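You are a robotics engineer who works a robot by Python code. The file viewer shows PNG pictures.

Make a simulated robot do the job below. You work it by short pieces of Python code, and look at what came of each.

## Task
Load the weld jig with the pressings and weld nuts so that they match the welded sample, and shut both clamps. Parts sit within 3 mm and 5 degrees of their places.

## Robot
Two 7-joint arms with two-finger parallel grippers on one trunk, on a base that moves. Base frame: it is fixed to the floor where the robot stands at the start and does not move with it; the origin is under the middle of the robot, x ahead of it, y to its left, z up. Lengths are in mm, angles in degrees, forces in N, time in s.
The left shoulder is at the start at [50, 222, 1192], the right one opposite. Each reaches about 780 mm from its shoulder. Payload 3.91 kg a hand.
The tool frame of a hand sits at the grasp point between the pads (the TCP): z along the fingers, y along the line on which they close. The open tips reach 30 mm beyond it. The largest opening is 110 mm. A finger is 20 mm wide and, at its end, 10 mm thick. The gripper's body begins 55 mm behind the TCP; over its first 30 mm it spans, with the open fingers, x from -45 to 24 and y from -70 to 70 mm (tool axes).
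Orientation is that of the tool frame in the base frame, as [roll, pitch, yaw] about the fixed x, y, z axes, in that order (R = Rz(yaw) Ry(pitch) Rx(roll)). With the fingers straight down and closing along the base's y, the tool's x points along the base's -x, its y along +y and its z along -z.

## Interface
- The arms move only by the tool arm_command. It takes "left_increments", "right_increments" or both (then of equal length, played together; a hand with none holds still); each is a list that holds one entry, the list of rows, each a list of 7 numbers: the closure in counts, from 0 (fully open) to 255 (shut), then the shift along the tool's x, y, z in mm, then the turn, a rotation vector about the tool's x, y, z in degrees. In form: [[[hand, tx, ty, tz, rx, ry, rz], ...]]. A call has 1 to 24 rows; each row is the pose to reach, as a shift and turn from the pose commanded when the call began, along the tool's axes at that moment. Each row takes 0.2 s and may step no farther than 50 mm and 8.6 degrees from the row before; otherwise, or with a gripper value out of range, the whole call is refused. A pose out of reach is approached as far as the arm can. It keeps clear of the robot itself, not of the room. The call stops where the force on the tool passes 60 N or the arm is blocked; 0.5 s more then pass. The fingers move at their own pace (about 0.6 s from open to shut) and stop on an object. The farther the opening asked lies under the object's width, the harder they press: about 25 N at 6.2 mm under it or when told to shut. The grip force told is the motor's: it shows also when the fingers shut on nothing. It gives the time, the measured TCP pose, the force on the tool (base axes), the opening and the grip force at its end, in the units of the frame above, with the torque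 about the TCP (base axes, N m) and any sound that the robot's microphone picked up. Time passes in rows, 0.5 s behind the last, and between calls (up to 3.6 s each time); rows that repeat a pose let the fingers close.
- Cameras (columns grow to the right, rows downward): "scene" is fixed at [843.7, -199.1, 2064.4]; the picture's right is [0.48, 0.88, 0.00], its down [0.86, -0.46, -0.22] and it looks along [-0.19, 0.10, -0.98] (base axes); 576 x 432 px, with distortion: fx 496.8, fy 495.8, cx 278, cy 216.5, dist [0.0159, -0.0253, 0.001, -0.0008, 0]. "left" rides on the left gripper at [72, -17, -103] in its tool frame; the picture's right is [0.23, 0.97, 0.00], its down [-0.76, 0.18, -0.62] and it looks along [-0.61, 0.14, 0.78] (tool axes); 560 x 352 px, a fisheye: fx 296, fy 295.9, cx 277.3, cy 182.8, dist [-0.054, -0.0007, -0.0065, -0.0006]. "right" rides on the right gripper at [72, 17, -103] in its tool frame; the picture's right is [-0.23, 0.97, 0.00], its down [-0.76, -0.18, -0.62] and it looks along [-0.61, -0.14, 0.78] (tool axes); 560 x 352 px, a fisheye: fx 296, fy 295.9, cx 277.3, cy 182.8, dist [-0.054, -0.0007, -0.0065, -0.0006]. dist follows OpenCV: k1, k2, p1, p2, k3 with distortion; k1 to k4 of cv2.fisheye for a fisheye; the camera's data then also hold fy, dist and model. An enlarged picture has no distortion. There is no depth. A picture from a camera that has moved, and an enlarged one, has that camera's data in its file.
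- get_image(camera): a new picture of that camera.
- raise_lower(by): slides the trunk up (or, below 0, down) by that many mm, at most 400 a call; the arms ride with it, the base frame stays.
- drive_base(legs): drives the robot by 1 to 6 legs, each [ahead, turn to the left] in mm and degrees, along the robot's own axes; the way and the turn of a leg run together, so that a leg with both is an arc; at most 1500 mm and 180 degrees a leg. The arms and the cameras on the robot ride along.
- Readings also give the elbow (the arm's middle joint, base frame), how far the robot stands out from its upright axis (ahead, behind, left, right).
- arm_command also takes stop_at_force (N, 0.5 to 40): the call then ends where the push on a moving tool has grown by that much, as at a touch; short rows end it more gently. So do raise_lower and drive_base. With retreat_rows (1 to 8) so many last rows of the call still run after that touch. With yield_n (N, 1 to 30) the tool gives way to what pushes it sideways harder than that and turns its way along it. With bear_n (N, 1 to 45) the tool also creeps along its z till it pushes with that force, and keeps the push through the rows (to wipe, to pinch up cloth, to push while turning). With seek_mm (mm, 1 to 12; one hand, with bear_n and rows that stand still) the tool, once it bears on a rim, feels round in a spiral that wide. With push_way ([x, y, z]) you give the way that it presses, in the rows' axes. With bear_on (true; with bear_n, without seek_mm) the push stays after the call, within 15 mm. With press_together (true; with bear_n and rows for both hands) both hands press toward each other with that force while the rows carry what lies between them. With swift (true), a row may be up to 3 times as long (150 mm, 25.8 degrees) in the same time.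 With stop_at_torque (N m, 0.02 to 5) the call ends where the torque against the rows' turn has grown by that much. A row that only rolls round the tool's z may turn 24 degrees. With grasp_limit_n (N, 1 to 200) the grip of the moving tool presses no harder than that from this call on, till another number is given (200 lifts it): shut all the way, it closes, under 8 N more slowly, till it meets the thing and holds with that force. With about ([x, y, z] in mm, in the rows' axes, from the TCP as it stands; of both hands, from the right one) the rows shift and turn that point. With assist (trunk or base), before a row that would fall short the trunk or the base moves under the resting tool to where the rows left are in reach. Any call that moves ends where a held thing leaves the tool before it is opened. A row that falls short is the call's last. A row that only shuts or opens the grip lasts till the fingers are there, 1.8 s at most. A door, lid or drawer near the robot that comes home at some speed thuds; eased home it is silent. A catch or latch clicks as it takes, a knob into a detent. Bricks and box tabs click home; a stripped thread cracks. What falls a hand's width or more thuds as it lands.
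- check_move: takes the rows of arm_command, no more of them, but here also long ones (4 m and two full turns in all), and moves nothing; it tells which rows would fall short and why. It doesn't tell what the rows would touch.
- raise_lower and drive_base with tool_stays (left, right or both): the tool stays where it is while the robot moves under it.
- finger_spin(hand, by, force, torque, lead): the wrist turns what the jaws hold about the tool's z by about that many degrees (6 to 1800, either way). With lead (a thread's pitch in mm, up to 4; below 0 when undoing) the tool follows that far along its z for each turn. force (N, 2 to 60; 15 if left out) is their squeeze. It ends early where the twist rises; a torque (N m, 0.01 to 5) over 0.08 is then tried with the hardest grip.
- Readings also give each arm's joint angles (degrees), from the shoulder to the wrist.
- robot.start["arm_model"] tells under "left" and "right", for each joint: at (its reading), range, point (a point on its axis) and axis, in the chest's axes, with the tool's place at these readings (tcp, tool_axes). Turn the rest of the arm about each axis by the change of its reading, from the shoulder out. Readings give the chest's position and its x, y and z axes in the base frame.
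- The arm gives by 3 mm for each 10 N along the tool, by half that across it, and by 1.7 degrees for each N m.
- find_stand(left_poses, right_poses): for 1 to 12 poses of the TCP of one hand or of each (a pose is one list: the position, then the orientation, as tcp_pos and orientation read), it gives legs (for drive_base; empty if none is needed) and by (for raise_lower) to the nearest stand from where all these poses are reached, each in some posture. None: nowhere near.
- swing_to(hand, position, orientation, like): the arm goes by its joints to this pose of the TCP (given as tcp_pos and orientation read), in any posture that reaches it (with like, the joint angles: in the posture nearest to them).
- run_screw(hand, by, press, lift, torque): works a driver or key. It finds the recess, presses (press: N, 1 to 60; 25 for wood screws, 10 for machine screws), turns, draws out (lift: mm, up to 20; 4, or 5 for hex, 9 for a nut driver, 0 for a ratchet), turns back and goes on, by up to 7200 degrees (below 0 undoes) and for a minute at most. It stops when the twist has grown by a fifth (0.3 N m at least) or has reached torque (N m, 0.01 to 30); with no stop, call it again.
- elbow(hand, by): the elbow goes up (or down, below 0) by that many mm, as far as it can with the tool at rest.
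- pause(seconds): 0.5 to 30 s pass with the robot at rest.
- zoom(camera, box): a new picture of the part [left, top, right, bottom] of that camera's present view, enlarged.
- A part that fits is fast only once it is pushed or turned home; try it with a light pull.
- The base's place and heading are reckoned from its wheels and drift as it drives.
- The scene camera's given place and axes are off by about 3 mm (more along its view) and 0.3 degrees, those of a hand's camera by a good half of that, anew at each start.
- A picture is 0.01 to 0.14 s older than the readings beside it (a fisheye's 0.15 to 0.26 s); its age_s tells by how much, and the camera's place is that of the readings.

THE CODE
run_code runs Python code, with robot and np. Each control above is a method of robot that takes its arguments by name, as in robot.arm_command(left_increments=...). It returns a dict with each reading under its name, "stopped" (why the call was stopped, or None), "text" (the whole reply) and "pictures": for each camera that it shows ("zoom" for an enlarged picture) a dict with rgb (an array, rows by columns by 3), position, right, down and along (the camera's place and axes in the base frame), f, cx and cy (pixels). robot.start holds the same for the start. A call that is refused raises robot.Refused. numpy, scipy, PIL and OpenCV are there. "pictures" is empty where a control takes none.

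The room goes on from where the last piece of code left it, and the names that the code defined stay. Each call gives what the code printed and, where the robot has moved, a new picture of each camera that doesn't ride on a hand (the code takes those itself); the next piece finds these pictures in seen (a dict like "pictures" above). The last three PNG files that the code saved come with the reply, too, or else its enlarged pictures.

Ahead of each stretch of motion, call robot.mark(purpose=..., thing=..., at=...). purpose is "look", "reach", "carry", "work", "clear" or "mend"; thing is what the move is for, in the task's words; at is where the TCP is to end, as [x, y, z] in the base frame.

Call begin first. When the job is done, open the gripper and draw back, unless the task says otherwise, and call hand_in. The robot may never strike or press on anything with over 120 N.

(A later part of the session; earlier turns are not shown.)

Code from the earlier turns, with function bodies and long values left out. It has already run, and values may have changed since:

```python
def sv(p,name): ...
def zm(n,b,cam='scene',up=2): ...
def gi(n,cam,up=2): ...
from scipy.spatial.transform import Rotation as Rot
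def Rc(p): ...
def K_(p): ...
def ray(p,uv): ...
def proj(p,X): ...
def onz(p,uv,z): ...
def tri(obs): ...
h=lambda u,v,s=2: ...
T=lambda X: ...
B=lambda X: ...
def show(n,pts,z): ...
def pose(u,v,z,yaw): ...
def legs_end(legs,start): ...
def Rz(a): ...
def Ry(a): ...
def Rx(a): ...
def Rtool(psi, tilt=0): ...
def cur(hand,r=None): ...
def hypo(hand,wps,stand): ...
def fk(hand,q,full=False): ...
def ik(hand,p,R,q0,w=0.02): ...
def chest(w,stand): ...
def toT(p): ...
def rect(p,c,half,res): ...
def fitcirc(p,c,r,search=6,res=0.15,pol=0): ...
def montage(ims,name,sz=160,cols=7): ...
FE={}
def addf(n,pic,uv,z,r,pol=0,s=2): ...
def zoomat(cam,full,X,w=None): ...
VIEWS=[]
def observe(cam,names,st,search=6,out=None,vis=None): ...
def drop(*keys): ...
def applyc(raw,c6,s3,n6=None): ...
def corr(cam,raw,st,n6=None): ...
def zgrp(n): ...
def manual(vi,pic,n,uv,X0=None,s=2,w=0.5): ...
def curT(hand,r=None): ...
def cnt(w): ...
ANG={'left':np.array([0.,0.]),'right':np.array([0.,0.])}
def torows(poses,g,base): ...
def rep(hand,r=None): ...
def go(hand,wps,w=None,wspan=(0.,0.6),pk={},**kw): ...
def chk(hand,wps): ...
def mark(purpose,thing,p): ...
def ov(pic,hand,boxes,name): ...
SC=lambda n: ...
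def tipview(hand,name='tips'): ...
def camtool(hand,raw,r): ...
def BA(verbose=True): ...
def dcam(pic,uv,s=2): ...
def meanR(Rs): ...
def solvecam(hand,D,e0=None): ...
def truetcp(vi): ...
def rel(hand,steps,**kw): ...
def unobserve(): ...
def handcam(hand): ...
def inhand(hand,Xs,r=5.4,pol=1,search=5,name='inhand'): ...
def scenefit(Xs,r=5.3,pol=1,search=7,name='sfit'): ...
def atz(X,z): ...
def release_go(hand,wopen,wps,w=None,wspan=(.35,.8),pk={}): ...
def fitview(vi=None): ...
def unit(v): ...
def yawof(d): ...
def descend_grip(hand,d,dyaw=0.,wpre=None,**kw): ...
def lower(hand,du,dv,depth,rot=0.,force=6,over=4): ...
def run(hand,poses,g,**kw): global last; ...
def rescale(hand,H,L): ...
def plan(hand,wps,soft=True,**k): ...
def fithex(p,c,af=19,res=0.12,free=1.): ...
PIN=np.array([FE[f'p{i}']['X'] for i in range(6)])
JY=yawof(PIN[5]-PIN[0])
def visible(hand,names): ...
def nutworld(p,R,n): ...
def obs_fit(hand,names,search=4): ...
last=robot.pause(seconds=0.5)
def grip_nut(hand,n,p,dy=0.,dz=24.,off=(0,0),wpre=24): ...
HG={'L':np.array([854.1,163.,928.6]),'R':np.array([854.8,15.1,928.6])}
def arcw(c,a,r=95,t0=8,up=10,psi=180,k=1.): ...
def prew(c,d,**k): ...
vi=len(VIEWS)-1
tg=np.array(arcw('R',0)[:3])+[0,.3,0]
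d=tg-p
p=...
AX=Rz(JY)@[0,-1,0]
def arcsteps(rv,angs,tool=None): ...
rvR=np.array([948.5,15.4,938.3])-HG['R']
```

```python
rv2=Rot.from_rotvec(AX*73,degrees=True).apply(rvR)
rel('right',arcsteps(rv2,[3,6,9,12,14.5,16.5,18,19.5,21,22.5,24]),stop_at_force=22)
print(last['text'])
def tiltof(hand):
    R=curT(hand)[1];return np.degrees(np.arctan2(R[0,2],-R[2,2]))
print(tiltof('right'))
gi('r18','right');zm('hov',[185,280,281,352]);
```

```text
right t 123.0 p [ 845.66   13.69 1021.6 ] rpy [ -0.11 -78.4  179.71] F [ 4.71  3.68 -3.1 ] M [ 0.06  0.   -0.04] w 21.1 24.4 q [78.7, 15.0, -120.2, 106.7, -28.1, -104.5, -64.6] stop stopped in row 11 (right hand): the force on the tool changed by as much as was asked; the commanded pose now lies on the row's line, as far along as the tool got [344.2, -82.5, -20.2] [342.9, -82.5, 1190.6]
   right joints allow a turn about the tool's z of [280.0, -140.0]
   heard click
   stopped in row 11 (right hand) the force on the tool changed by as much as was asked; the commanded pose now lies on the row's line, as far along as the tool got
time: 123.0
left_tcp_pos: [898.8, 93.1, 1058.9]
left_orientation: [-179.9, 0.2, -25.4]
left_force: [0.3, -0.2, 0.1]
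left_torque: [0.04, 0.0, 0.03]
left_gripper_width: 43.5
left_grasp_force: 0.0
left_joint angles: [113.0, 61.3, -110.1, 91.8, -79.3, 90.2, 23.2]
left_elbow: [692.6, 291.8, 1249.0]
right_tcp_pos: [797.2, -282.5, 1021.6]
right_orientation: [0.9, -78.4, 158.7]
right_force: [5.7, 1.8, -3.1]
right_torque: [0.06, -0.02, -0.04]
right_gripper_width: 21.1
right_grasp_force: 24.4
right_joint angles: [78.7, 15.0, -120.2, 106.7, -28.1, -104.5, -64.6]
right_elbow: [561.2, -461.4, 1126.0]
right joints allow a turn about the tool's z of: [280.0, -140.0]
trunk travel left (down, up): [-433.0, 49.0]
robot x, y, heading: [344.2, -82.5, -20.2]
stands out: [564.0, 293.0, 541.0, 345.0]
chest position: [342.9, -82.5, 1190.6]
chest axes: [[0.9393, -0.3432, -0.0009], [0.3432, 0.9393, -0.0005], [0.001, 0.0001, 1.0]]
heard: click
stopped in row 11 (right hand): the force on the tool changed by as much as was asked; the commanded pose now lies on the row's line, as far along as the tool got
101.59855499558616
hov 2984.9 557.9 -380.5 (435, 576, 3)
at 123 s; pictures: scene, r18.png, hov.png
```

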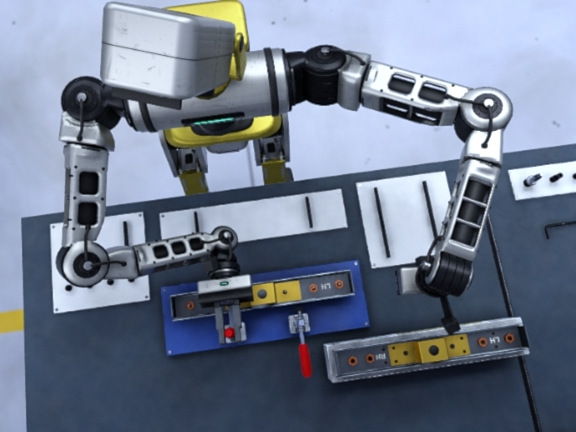

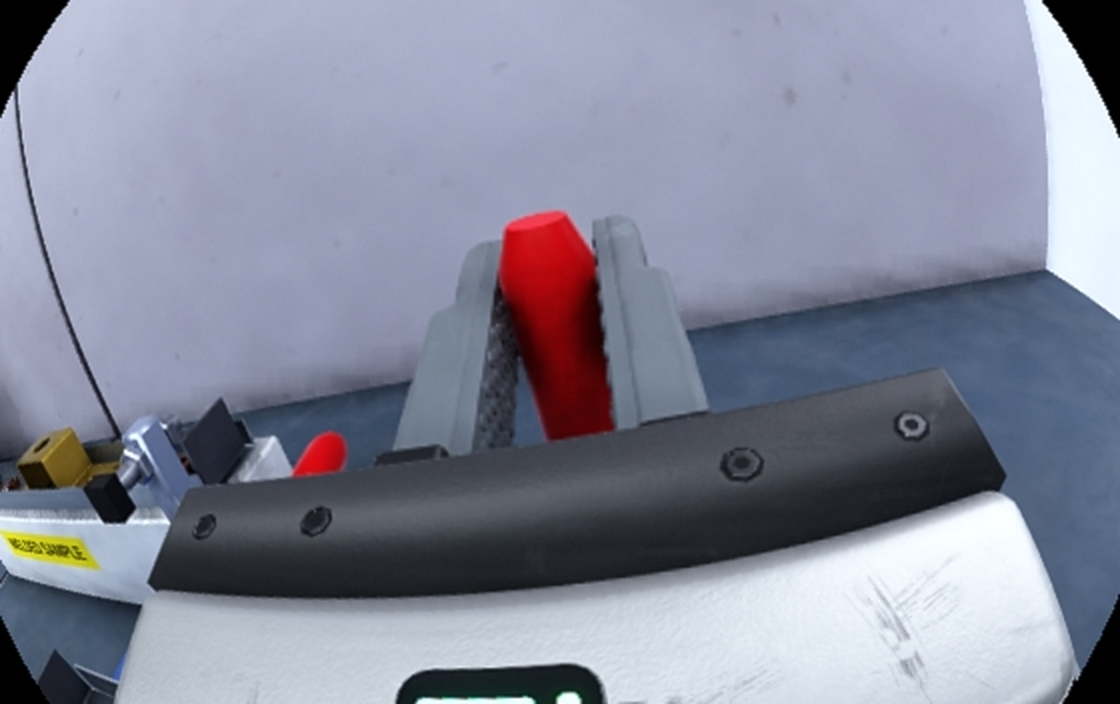

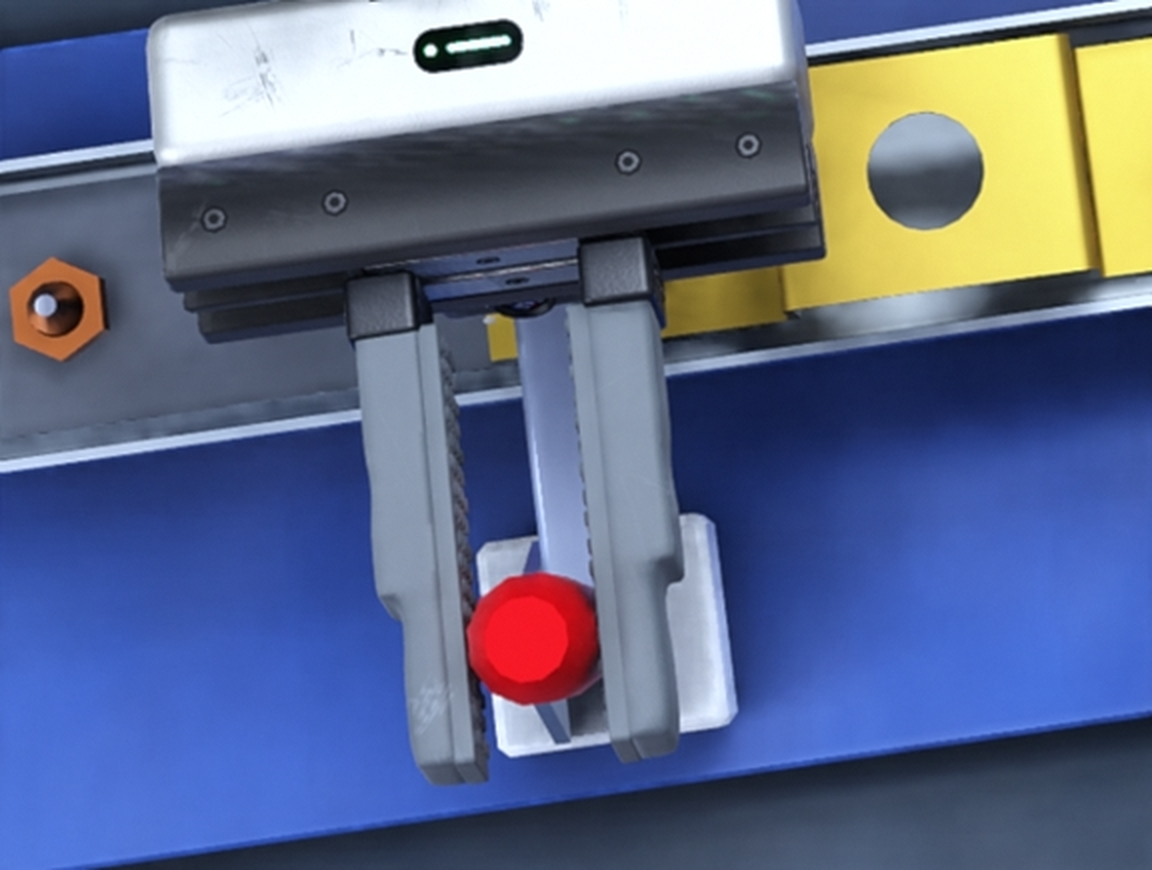

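```python
print(onz(SC('hov'),h(527,640),1044)-HG['R'])
ANG['right']=np.array([180.2,tiltof('right')])
def lw(a,t): return (*(HG['L']+Ry(-a)@[94,0,0]),180.2,t)
ok1=chk('right',[(815,14,1075,180.2,97),(800,-130,1110,180.2,80)])
assert ok1
mark('clear','right clamp handle',(800,-130,1110))
release_go('right',44,[(815,14,1075,180.2,97),(800,-130,1110,180.2,80)],pk=dict(blend=25))
ok2=chk('left',[(948,175,1062,180,2),(948,163,975,180.2,2),lw(0,2),lw(36,21),lw(73,40),lw(96,63)])
assert ok2
mark('reach','left clamp handle',lw(0,2))
go('left',[(945,200,1072,180,2),(948,163.3,1020,180.2,2),(948,163.3,982,180.2,2)],w=40,pk=dict(blend=30))
gi('l17','left');zm('hov',[160,240,370,400]);
```

```text
[  0.13  -0.03 115.4 ]
every row is in reach
right t 126.5 p [ 797.71 -130.54 1110.3 ] rpy [-179.04  -80.5     0.72] F [ 0.8 -1.3 -0.6] M [0.   0.04 0.01] w 44.1 0.1 q [93.5, 55.7, -107.1, 143.8, -1.2, -87.3, -80.6] stop None [344.3, -82.6, -20.2] [343.2, -82.6, 1190.2]
   right joints allow a turn about the tool's z of [340.0, -120.0]
every row is in reach
left t 129.0 p [948.14 162.23 984.5 ] rpy [-179.66   -1.9     0.01] F [ 0.8  -0.13 -0.5 ] M [ 0.01 -0.02  0.02] w 40.7 0.0 q [94.7, 11.0, -106.9, 46.9, -76.6, 80.0, 34.2] stop None [344.3, -82.6, -20.2] [343.5, -82.7, 1192.3]
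   left joints allow a turn about the tool's z of [200.0, -140.0]
hov 1352.9 323.1 -64.1 (435, 576, 3)
at 129 s; pictures: scene, l17.png, hov.png
```

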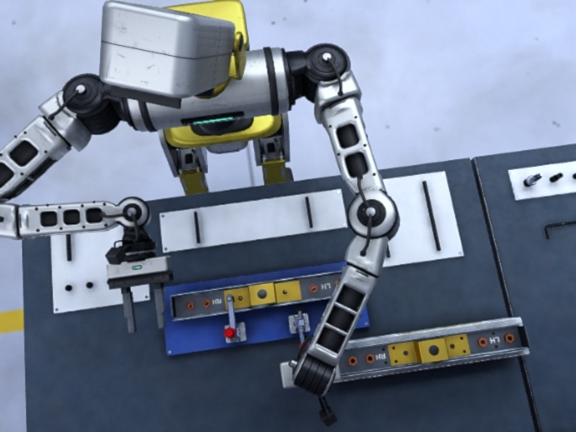

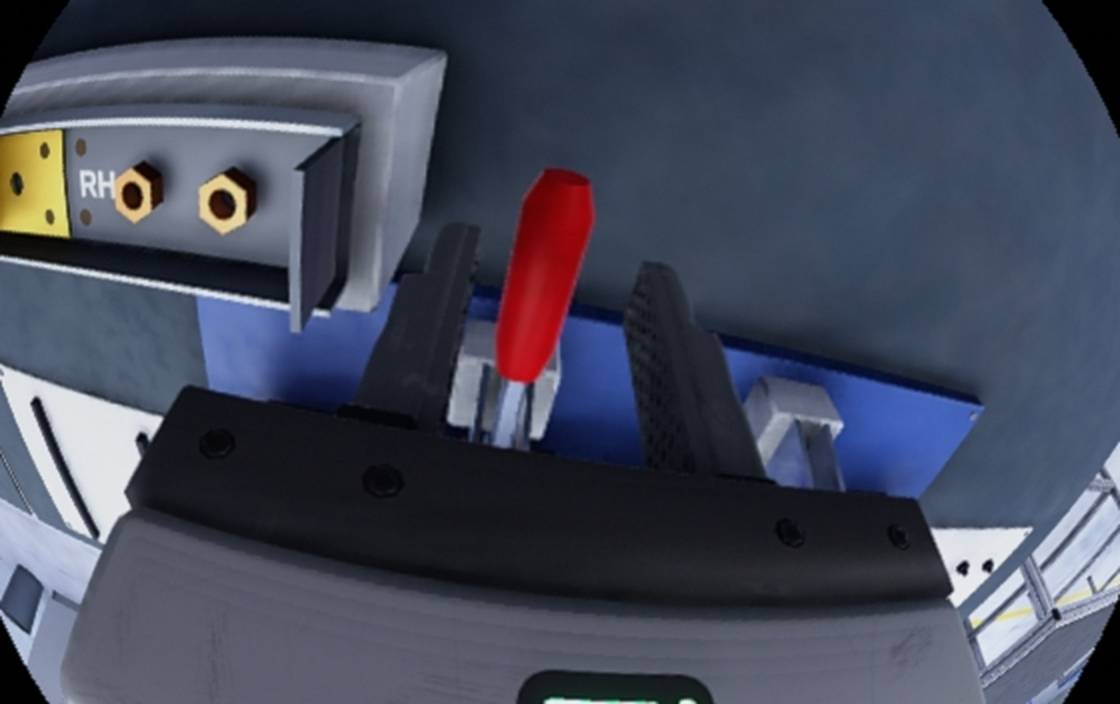

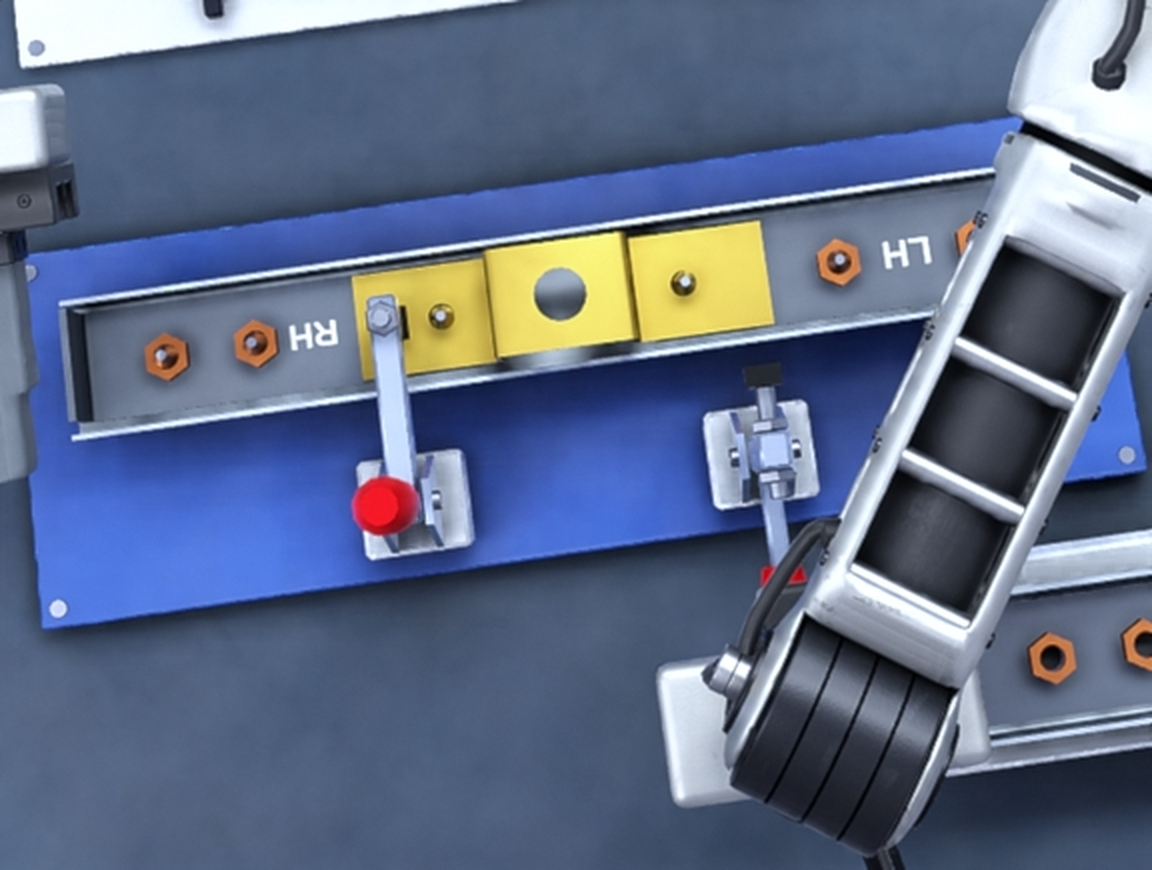

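```python
FE['s0']=dict(X=np.array([948.95,264.3,940.7]),r=5.3,pol=1)
observe('left',['sj1','s0'],1,6);vi=len(VIEWS)-1
manual(vi,'l17','endL',(567,175));p,R=fitview()
p[2]=min(p[2],curT('left')[0][2])
tg=np.array(lw(0,2)[:3])+[0,.3,0];d=tg-p;print(d);assert np.hypot(*d[:2])<5 and abs(d[2]+55)<4
descend_grip('left',d+[0,0,.4],0,32)
assert 19<last['left_gripper_width']<23 and np.linalg.norm(last['left_force'])<14 and not last['stopped']
observe('left',visible('left',['sj1','s0']),1,5);p,R=fitview()
rvL=p-HG['L'];print(rvL);assert np.linalg.norm(rvL-[94,0,0])<4
gi('l18','left')
mark('work','left clamp',HG['L']+Rot.from_rotvec(AX*90,degrees=True).apply(rvL))
A=np.array([3,8,14.5,21,28,35,42,49,56,63,69,74,77.]);
rel('left',arcsteps(rvL,A,A*41/77))
gi('l19','left');zm('hov',[160,240,370,400]);print(tiltof('left'))
```

```text
33 sj1 [ 877.14 -142.48  863.06] [-0.19  0.67] 3.53 0.79
33 s0 [949.26 263.74 940.7 ] [ 0.31 -0.56] 5.29 1.4
n6 [-0.31  0.77  0.35 -0.06 -0.02  0.12] {'sj1': 0.13, 's0': 0.21, 'endL': 0.58}
true tcp [949.48 162.3  984.34] [-179.68   -2.     -0.07]
[ -1.38   1.   -55.74]
left t 130.6 p [947.78 160.92 927.8 ] rpy [-179.87   -2.2    -0.19] F [ 0.93 -3.07  0.1 ] M [-0.03  0.04  0.02] w 21.3 24.5 q [89.2, 10.5, -108.1, 45.7, -78.7, 74.5, 33.9] stop None [344.3, -82.6, -20.2] [343.6, -83.1, 1192.3]
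   left joints allow a turn about the tool's z of [200.0, -140.0]
34 sj1 [ 873.34 -148.17  863.06] [-3.99 -5.02] 3.57 0.69
34 s0 [946.27 265.65 940.7 ] [-2.68  1.35] 5.42 1.45
n6 [ 1.36  0.25 -1.9   0.08 -0.04  0.07] {'sj1': 0.06, 's0': 0.03}
true tcp [948.89 162.85 927.83] [-179.85   -2.27   -0.28]
[94.79 -0.15 -0.77]
left t 133.6 p [ 875.14  162.24 1021.7 ] rpy [179.96 -43.4   -0.1 ] F [ 0.83 -2.79 -0.7 ] M [ 0.02 -0.09 -0.04] w 20.9 25.1 q [110.2, 32.0, -120.2, 111.7, -128.5, 61.4, 95.1] stop None [344.3, -82.5, -20.2] [344.1, -82.7, 1190.1]
   left joints allow a turn about the tool's z of [280.0, -130.0]
hov 1352.9 323.1 -64.1 (435, 576, 3)
43.40004375001758
at 134 s; pictures: scene, l18.png, l19.png, hov.png
```

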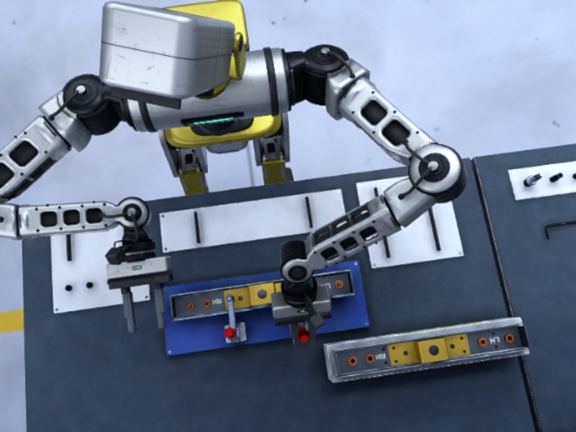

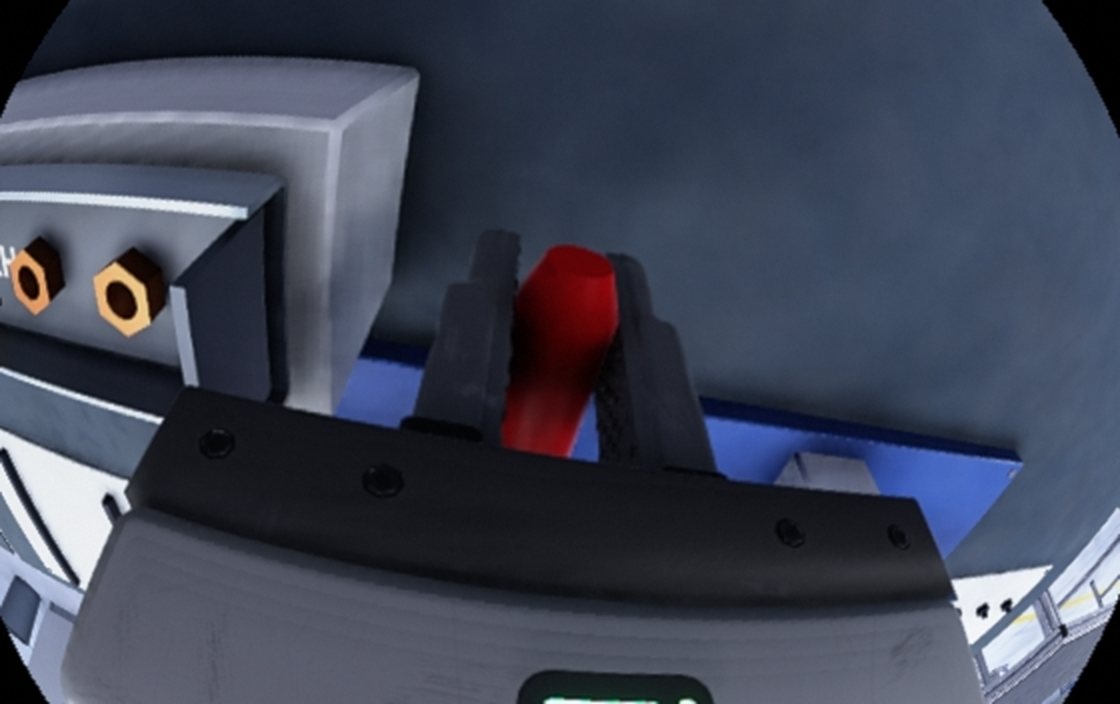

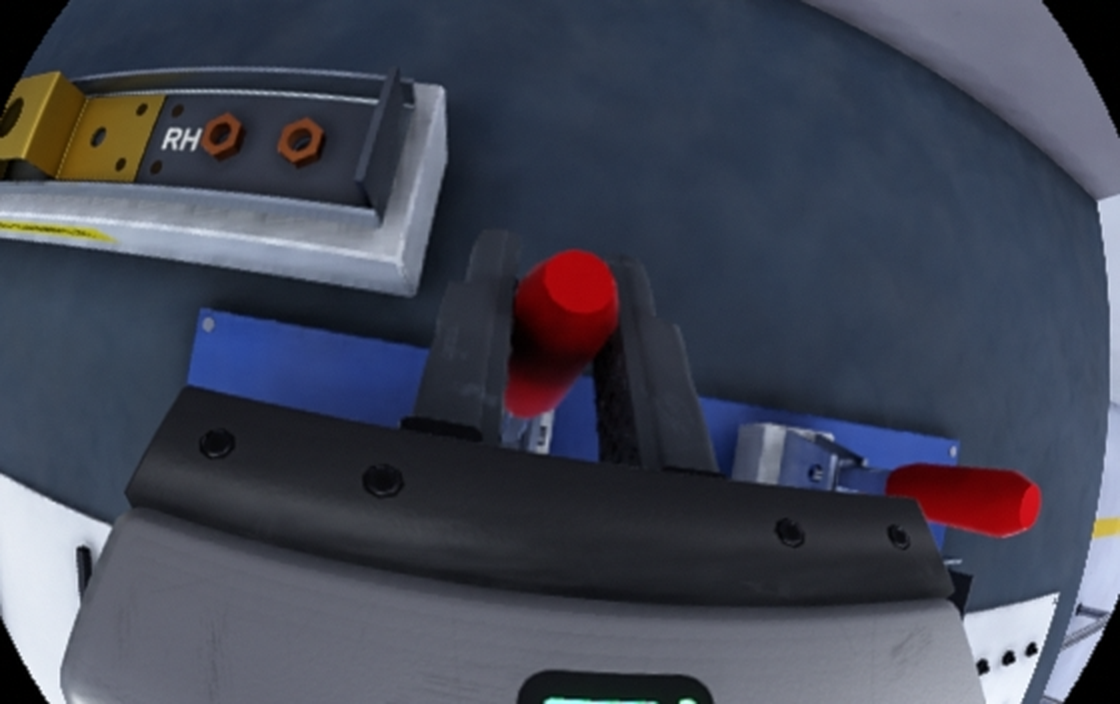

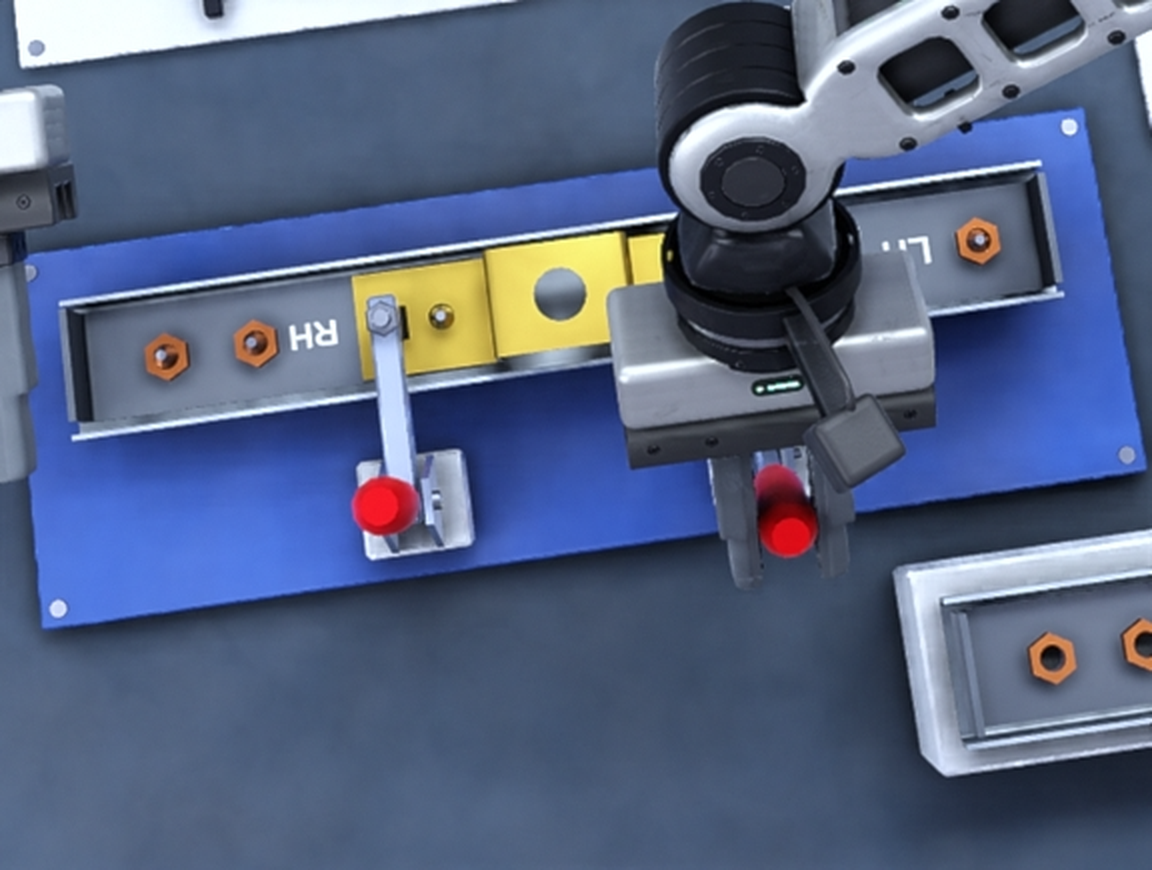

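```python
print(onz(SC('hov'),h(791,535),1041)-HG['L'])
rv2=Rot.from_rotvec(AX*77,degrees=True).apply(rvL)
A=np.array([3,6,9,11.5,13.5,15,16.5,18,19.5,21])
rel('left',arcsteps(rv2,A,np.minimum(A,15.5)),stop_at_force=22)
print(tiltof('left'),last.get('heard'))
zm('hov',[160,240,370,400]);
```

```text
[ 31.04   0.03 112.4 ]
left t 136.0 p [ 849.98  162.46 1024.4 ] rpy [-179.92  -58.5     0.07] F [19.75 -6.62  0.5 ] M [ 0.04  0.21 -0.01] w 20.9 25.1 q [106.9, 33.5, -123.0, 123.8, -153.9, 73.2, 112.0] stop None [341.6, -81.3, -20.2] [345.0, -83.9, 1191.0]
   left joints allow a turn about the tool's z of [310.0, -90.0]
   heard click
58.499993780969184 click
hov 1352.9 323.1 -64.1 (435, 576, 3)
at 136 s; pictures: scene, hov.png
```

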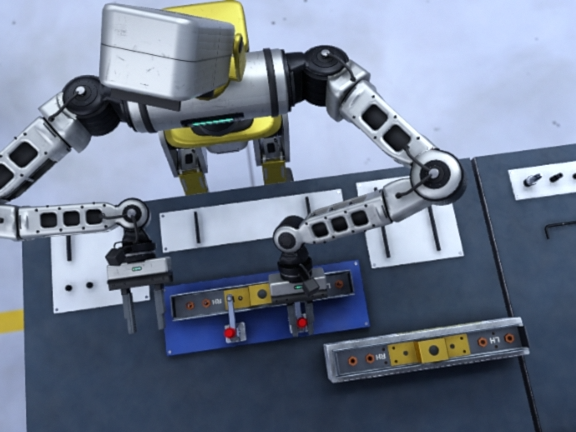

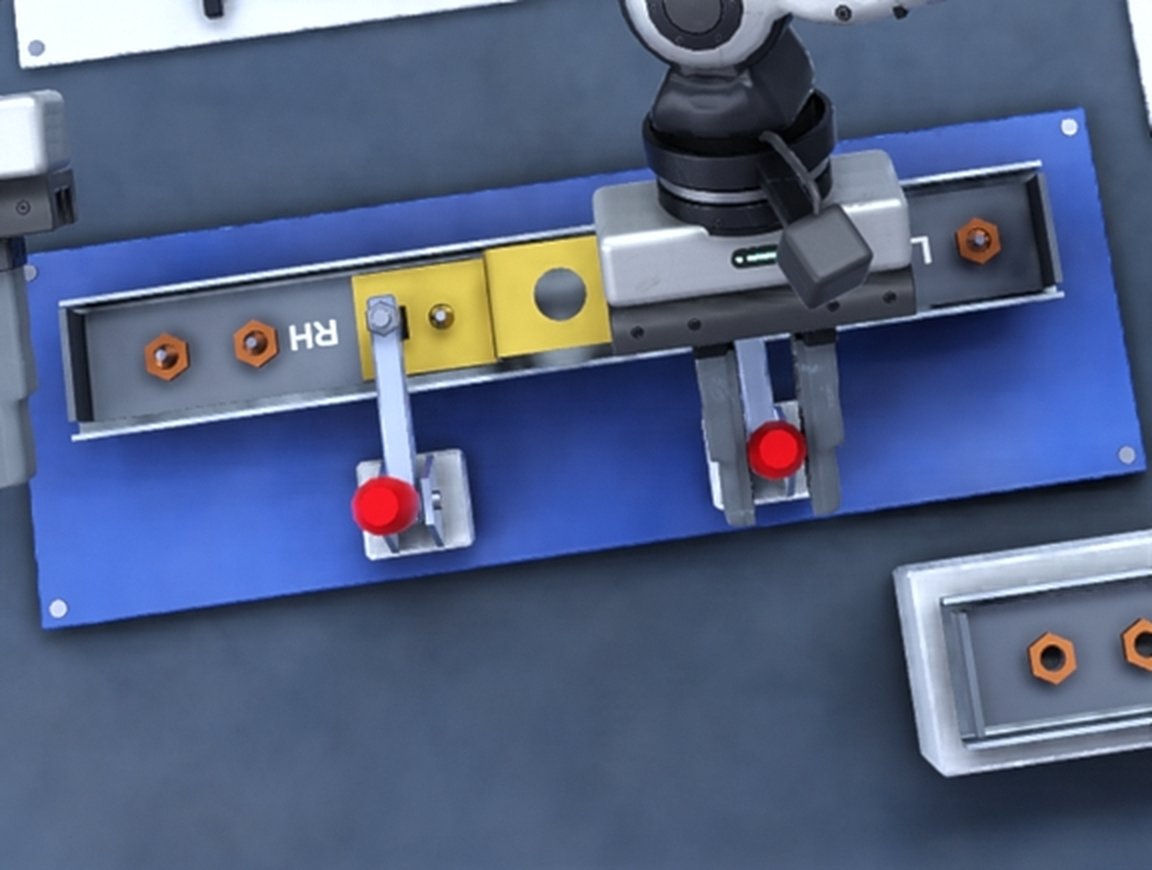

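```python
mark('clear','left clamp handle',(790,400,1130))
release_go('left',46,[(828,164,1088,180.2,54),(795,400,1130,180.2,40)],w=70,pk=dict(blend=25))
Y=scenefit(atz(PIN[[0,1,4,5]],910.2),r=2,pol=0,search=2,name=None)
full=corr('scene',toT(robot.get_image(camera='scene')['pictures']['scene']),0)
for i in (0,1,4,5):
    X=atz(PIN[i],901.8);print('nut',i,fithex(zoomat('scene',full,X),X,17,free=100)[0])
scenefit([atz((PIN[2]+PIN[3])/2,930.2)],r=11,pol=0,search=3,name=None)
zm('fR',[165,265,275,350]);zm('fL',[255,252,365,340]);zm('fAll',[155,200,540,432]);
```

```text
left t 139.2 p [ 818.93  175.33 1086.3 ] rpy [-177.33  -77.99    2.47] F [ 0.64  0.56 -0.3 ] M [ 0.04 -0.02  0.02] w 55.9 0.1 q [129.2, 16.7, -146.6, 135.4, -163.7, 84.4, 144.9] stop None [341.4, -81.2, -20.2] [343.2, -83.0, 1191.3]
   left hand out of reach, approached as far as the arm can row 9 (row 9: joint 3, 5 at its end (1 is at the shoulder); short by 39.0 mm and 4.0 degrees)
   left joints allow a turn about the tool's z of [310.0, -30.0]
scene [780.04 -81.62 910.2 ] [-0.07 -0.03  0.  ] 2.05 0.93
scene [779.92 -43.61 910.2 ] [-0.07  0.02  0.  ] 2.05 0.9
scene [779.05 206.38 910.2 ] [ 0. -0.  0.] 1.95 0.64
scene [778.73 266.51 910.2 ] [-0.06  0.05  0.  ] 2.04 0.95
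nut 0 [ 0.32  0.66  0.   17.16]
nut 1 [-0.02  0.65  0.09 17.18]
nut 4 [ 0.42  0.16  0.21 17.14]
nut 5 [-0.34  0.48 -0.   17.28]
scene [778.87  87.85 930.2 ] [-0.58 -0.53  0.  ] 10.95 0.74
fR 2542.6 584.2 -248.4 (435, 576, 3)
fL 2456.0 129.8 -175.7 (435, 576, 3)
fAll 744.2 183.9 95.4 (435, 576, 3)
at 139 s; pictures: scene, fR.png, fL.png, fAll.png
```

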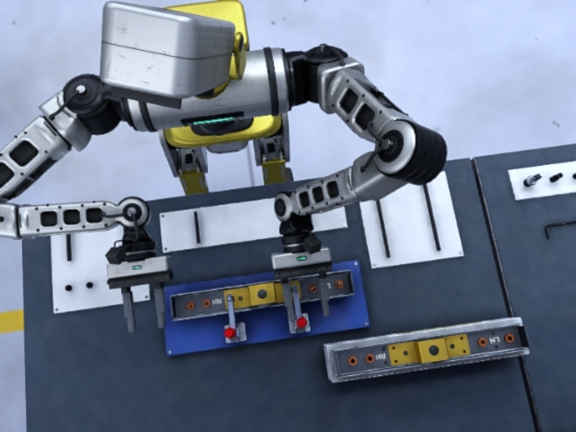

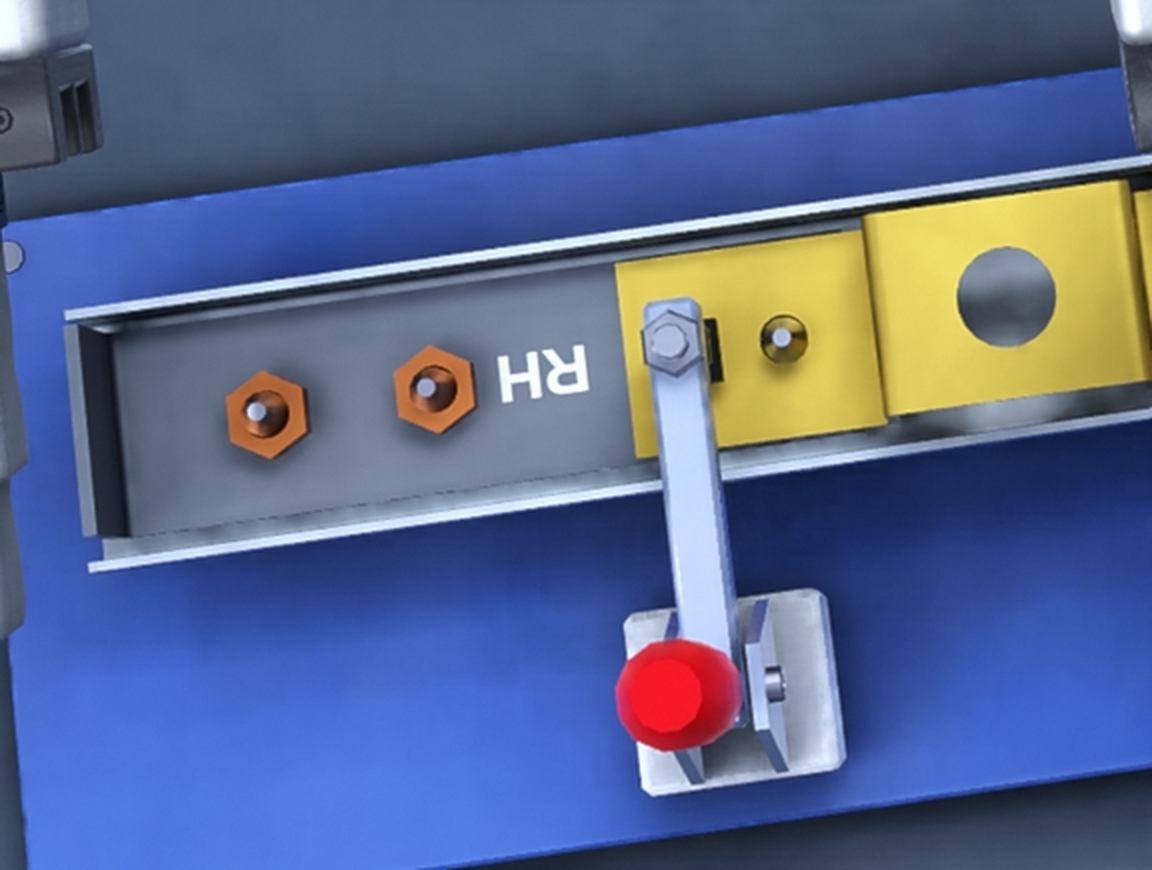

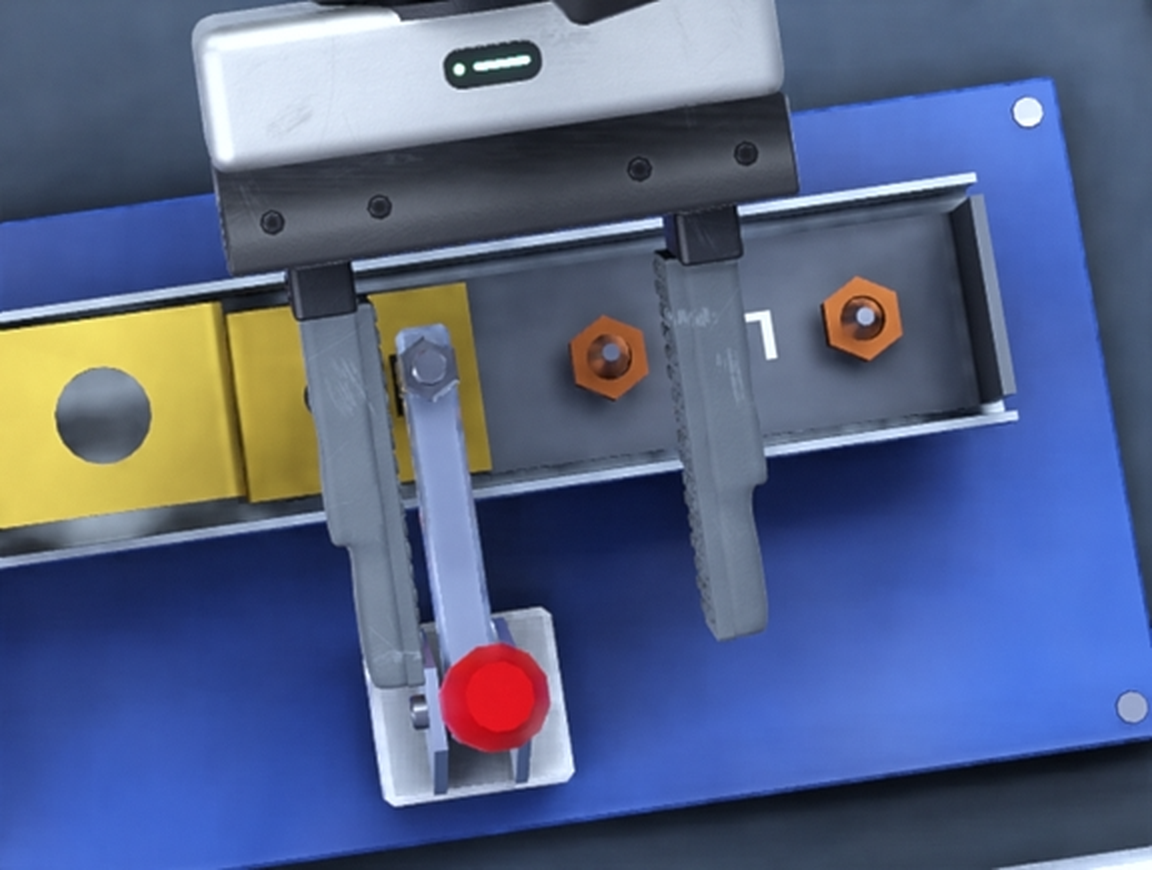

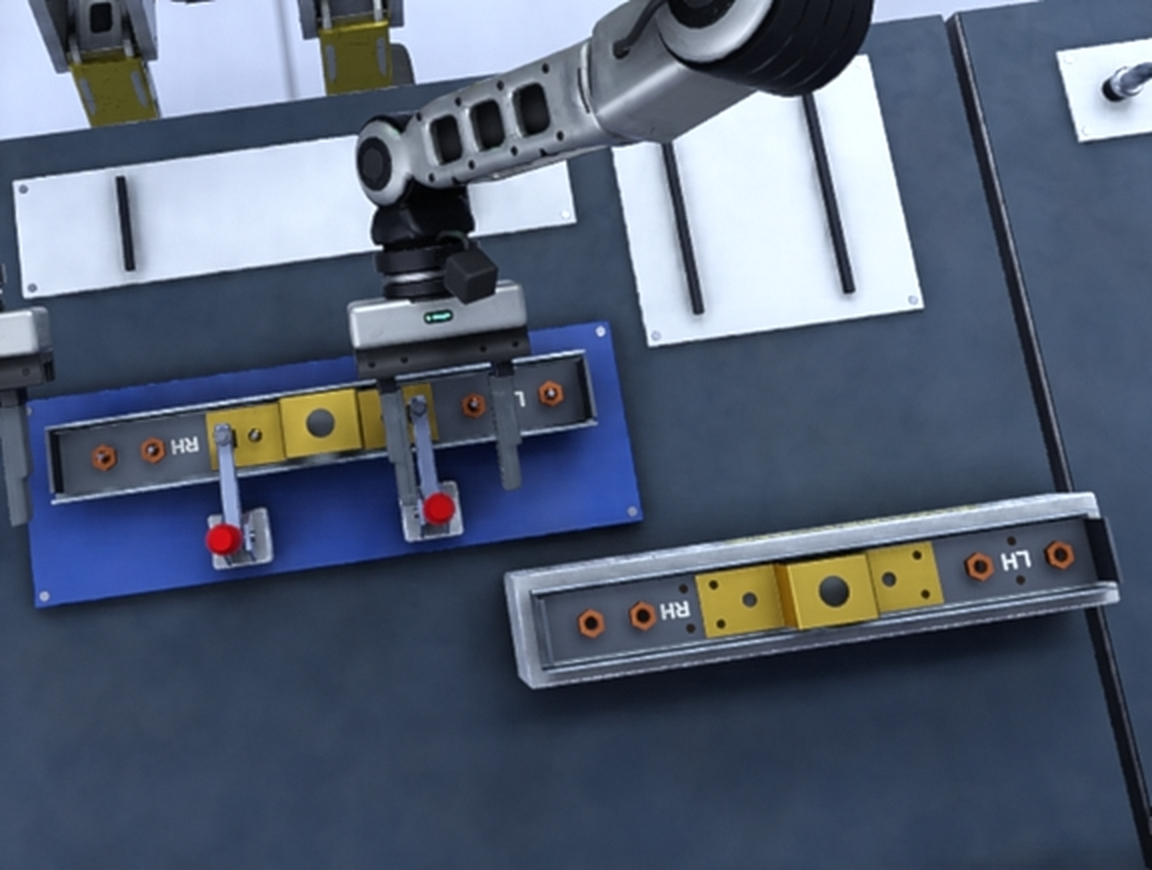

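```python
ANG['left']=np.array([180.2,tiltof('left')])
W=[(815,215,1130,180.2,55),(790,400,1140,180.2,25)]
assert chk('left',W)
mark('clear','left clamp handle',W[-1])
go('left',W,w=80,pk=dict(blend=25))
zm('fL',[255,252,365,340]);zm('fAll',[20,140,560,432]);
print(onz(SC('fL'),h(501,697),1044)-HG['L'],onz(SC('fR'),h(666,695),1044)-HG['R'])
gi('l20','left');
```

```text
every row is in reach
left t 141.5 p [ 791.02  398.54 1141.8 ] rpy [179.73 -24.9   -0.29] F [-0.31 -1.18  0.  ] M [-0.03  0.03  0.  ] w 81.2 0.1 q [138.9, 74.4, -121.4, 112.1, -87.0, 79.8, 35.3] stop None [341.4, -81.2, -20.2] [343.0, -83.1, 1191.1]
   left joints allow a turn about the tool's z of [200.0, -130.0]
fL 2456.0 129.8 -175.7 (435, 576, 3)
fAll 531.0 274.7 192.7 (435, 576, 3)
[  0.19   0.13 115.4 ] [ -0.21  -0.18 115.4 ]
at 141 s; pictures: scene, fL.png, fAll.png, l20.png
```

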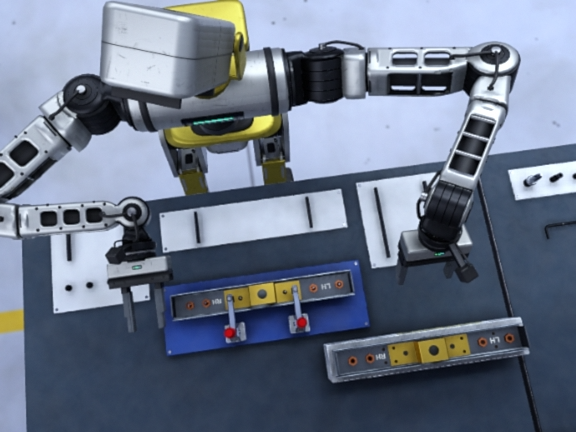

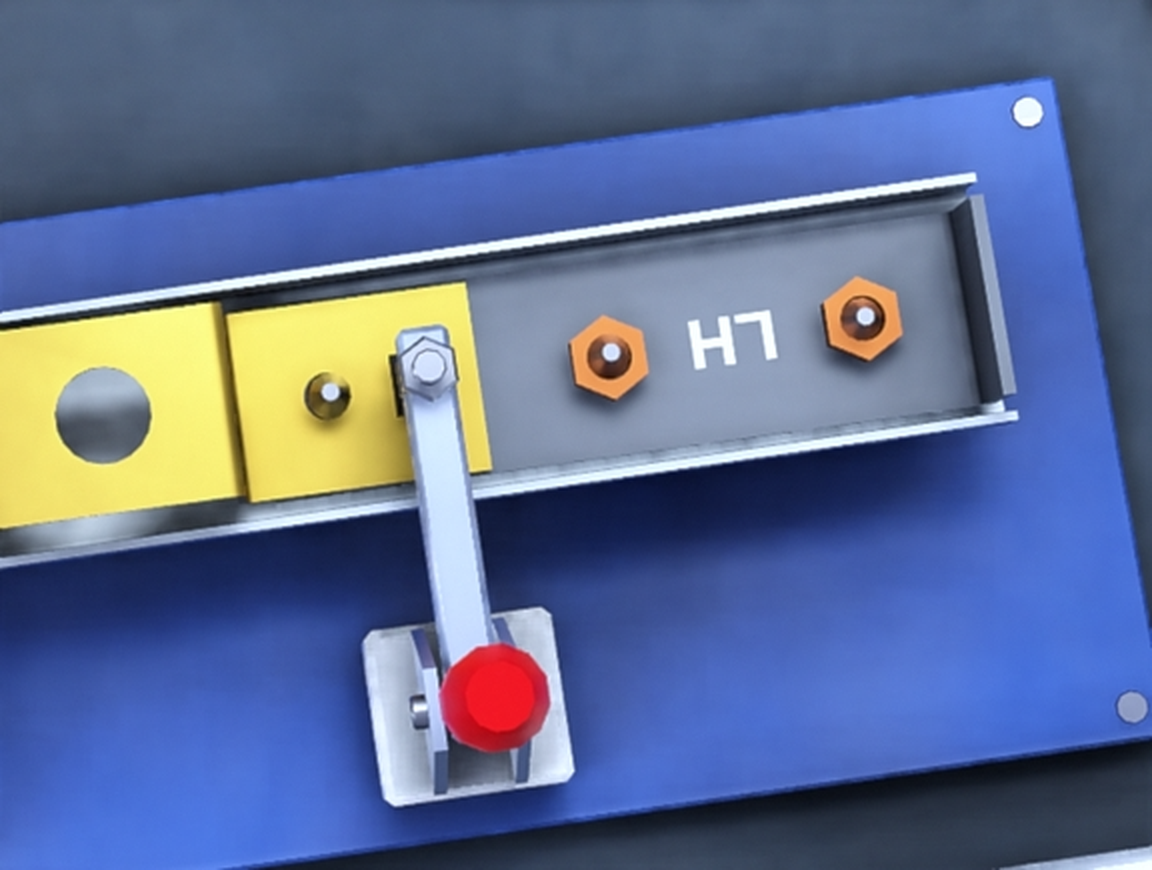

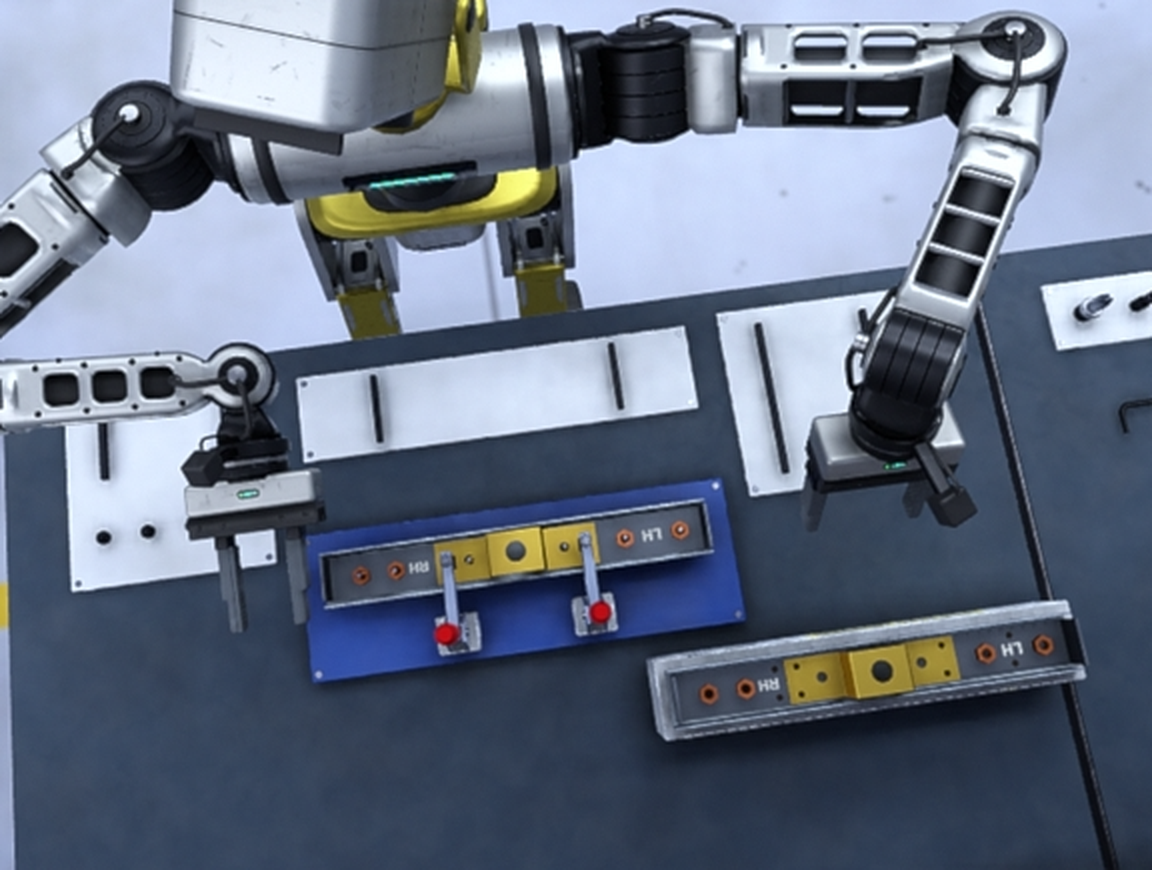

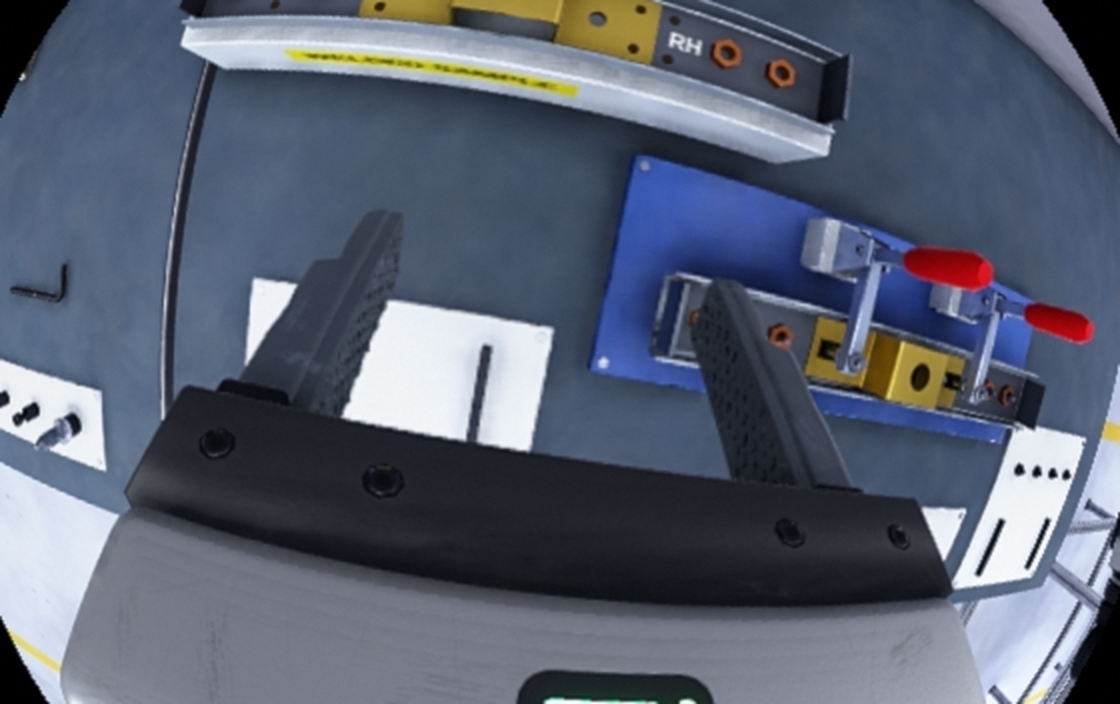

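Request:
hand_in()

```text
Handed in.
```

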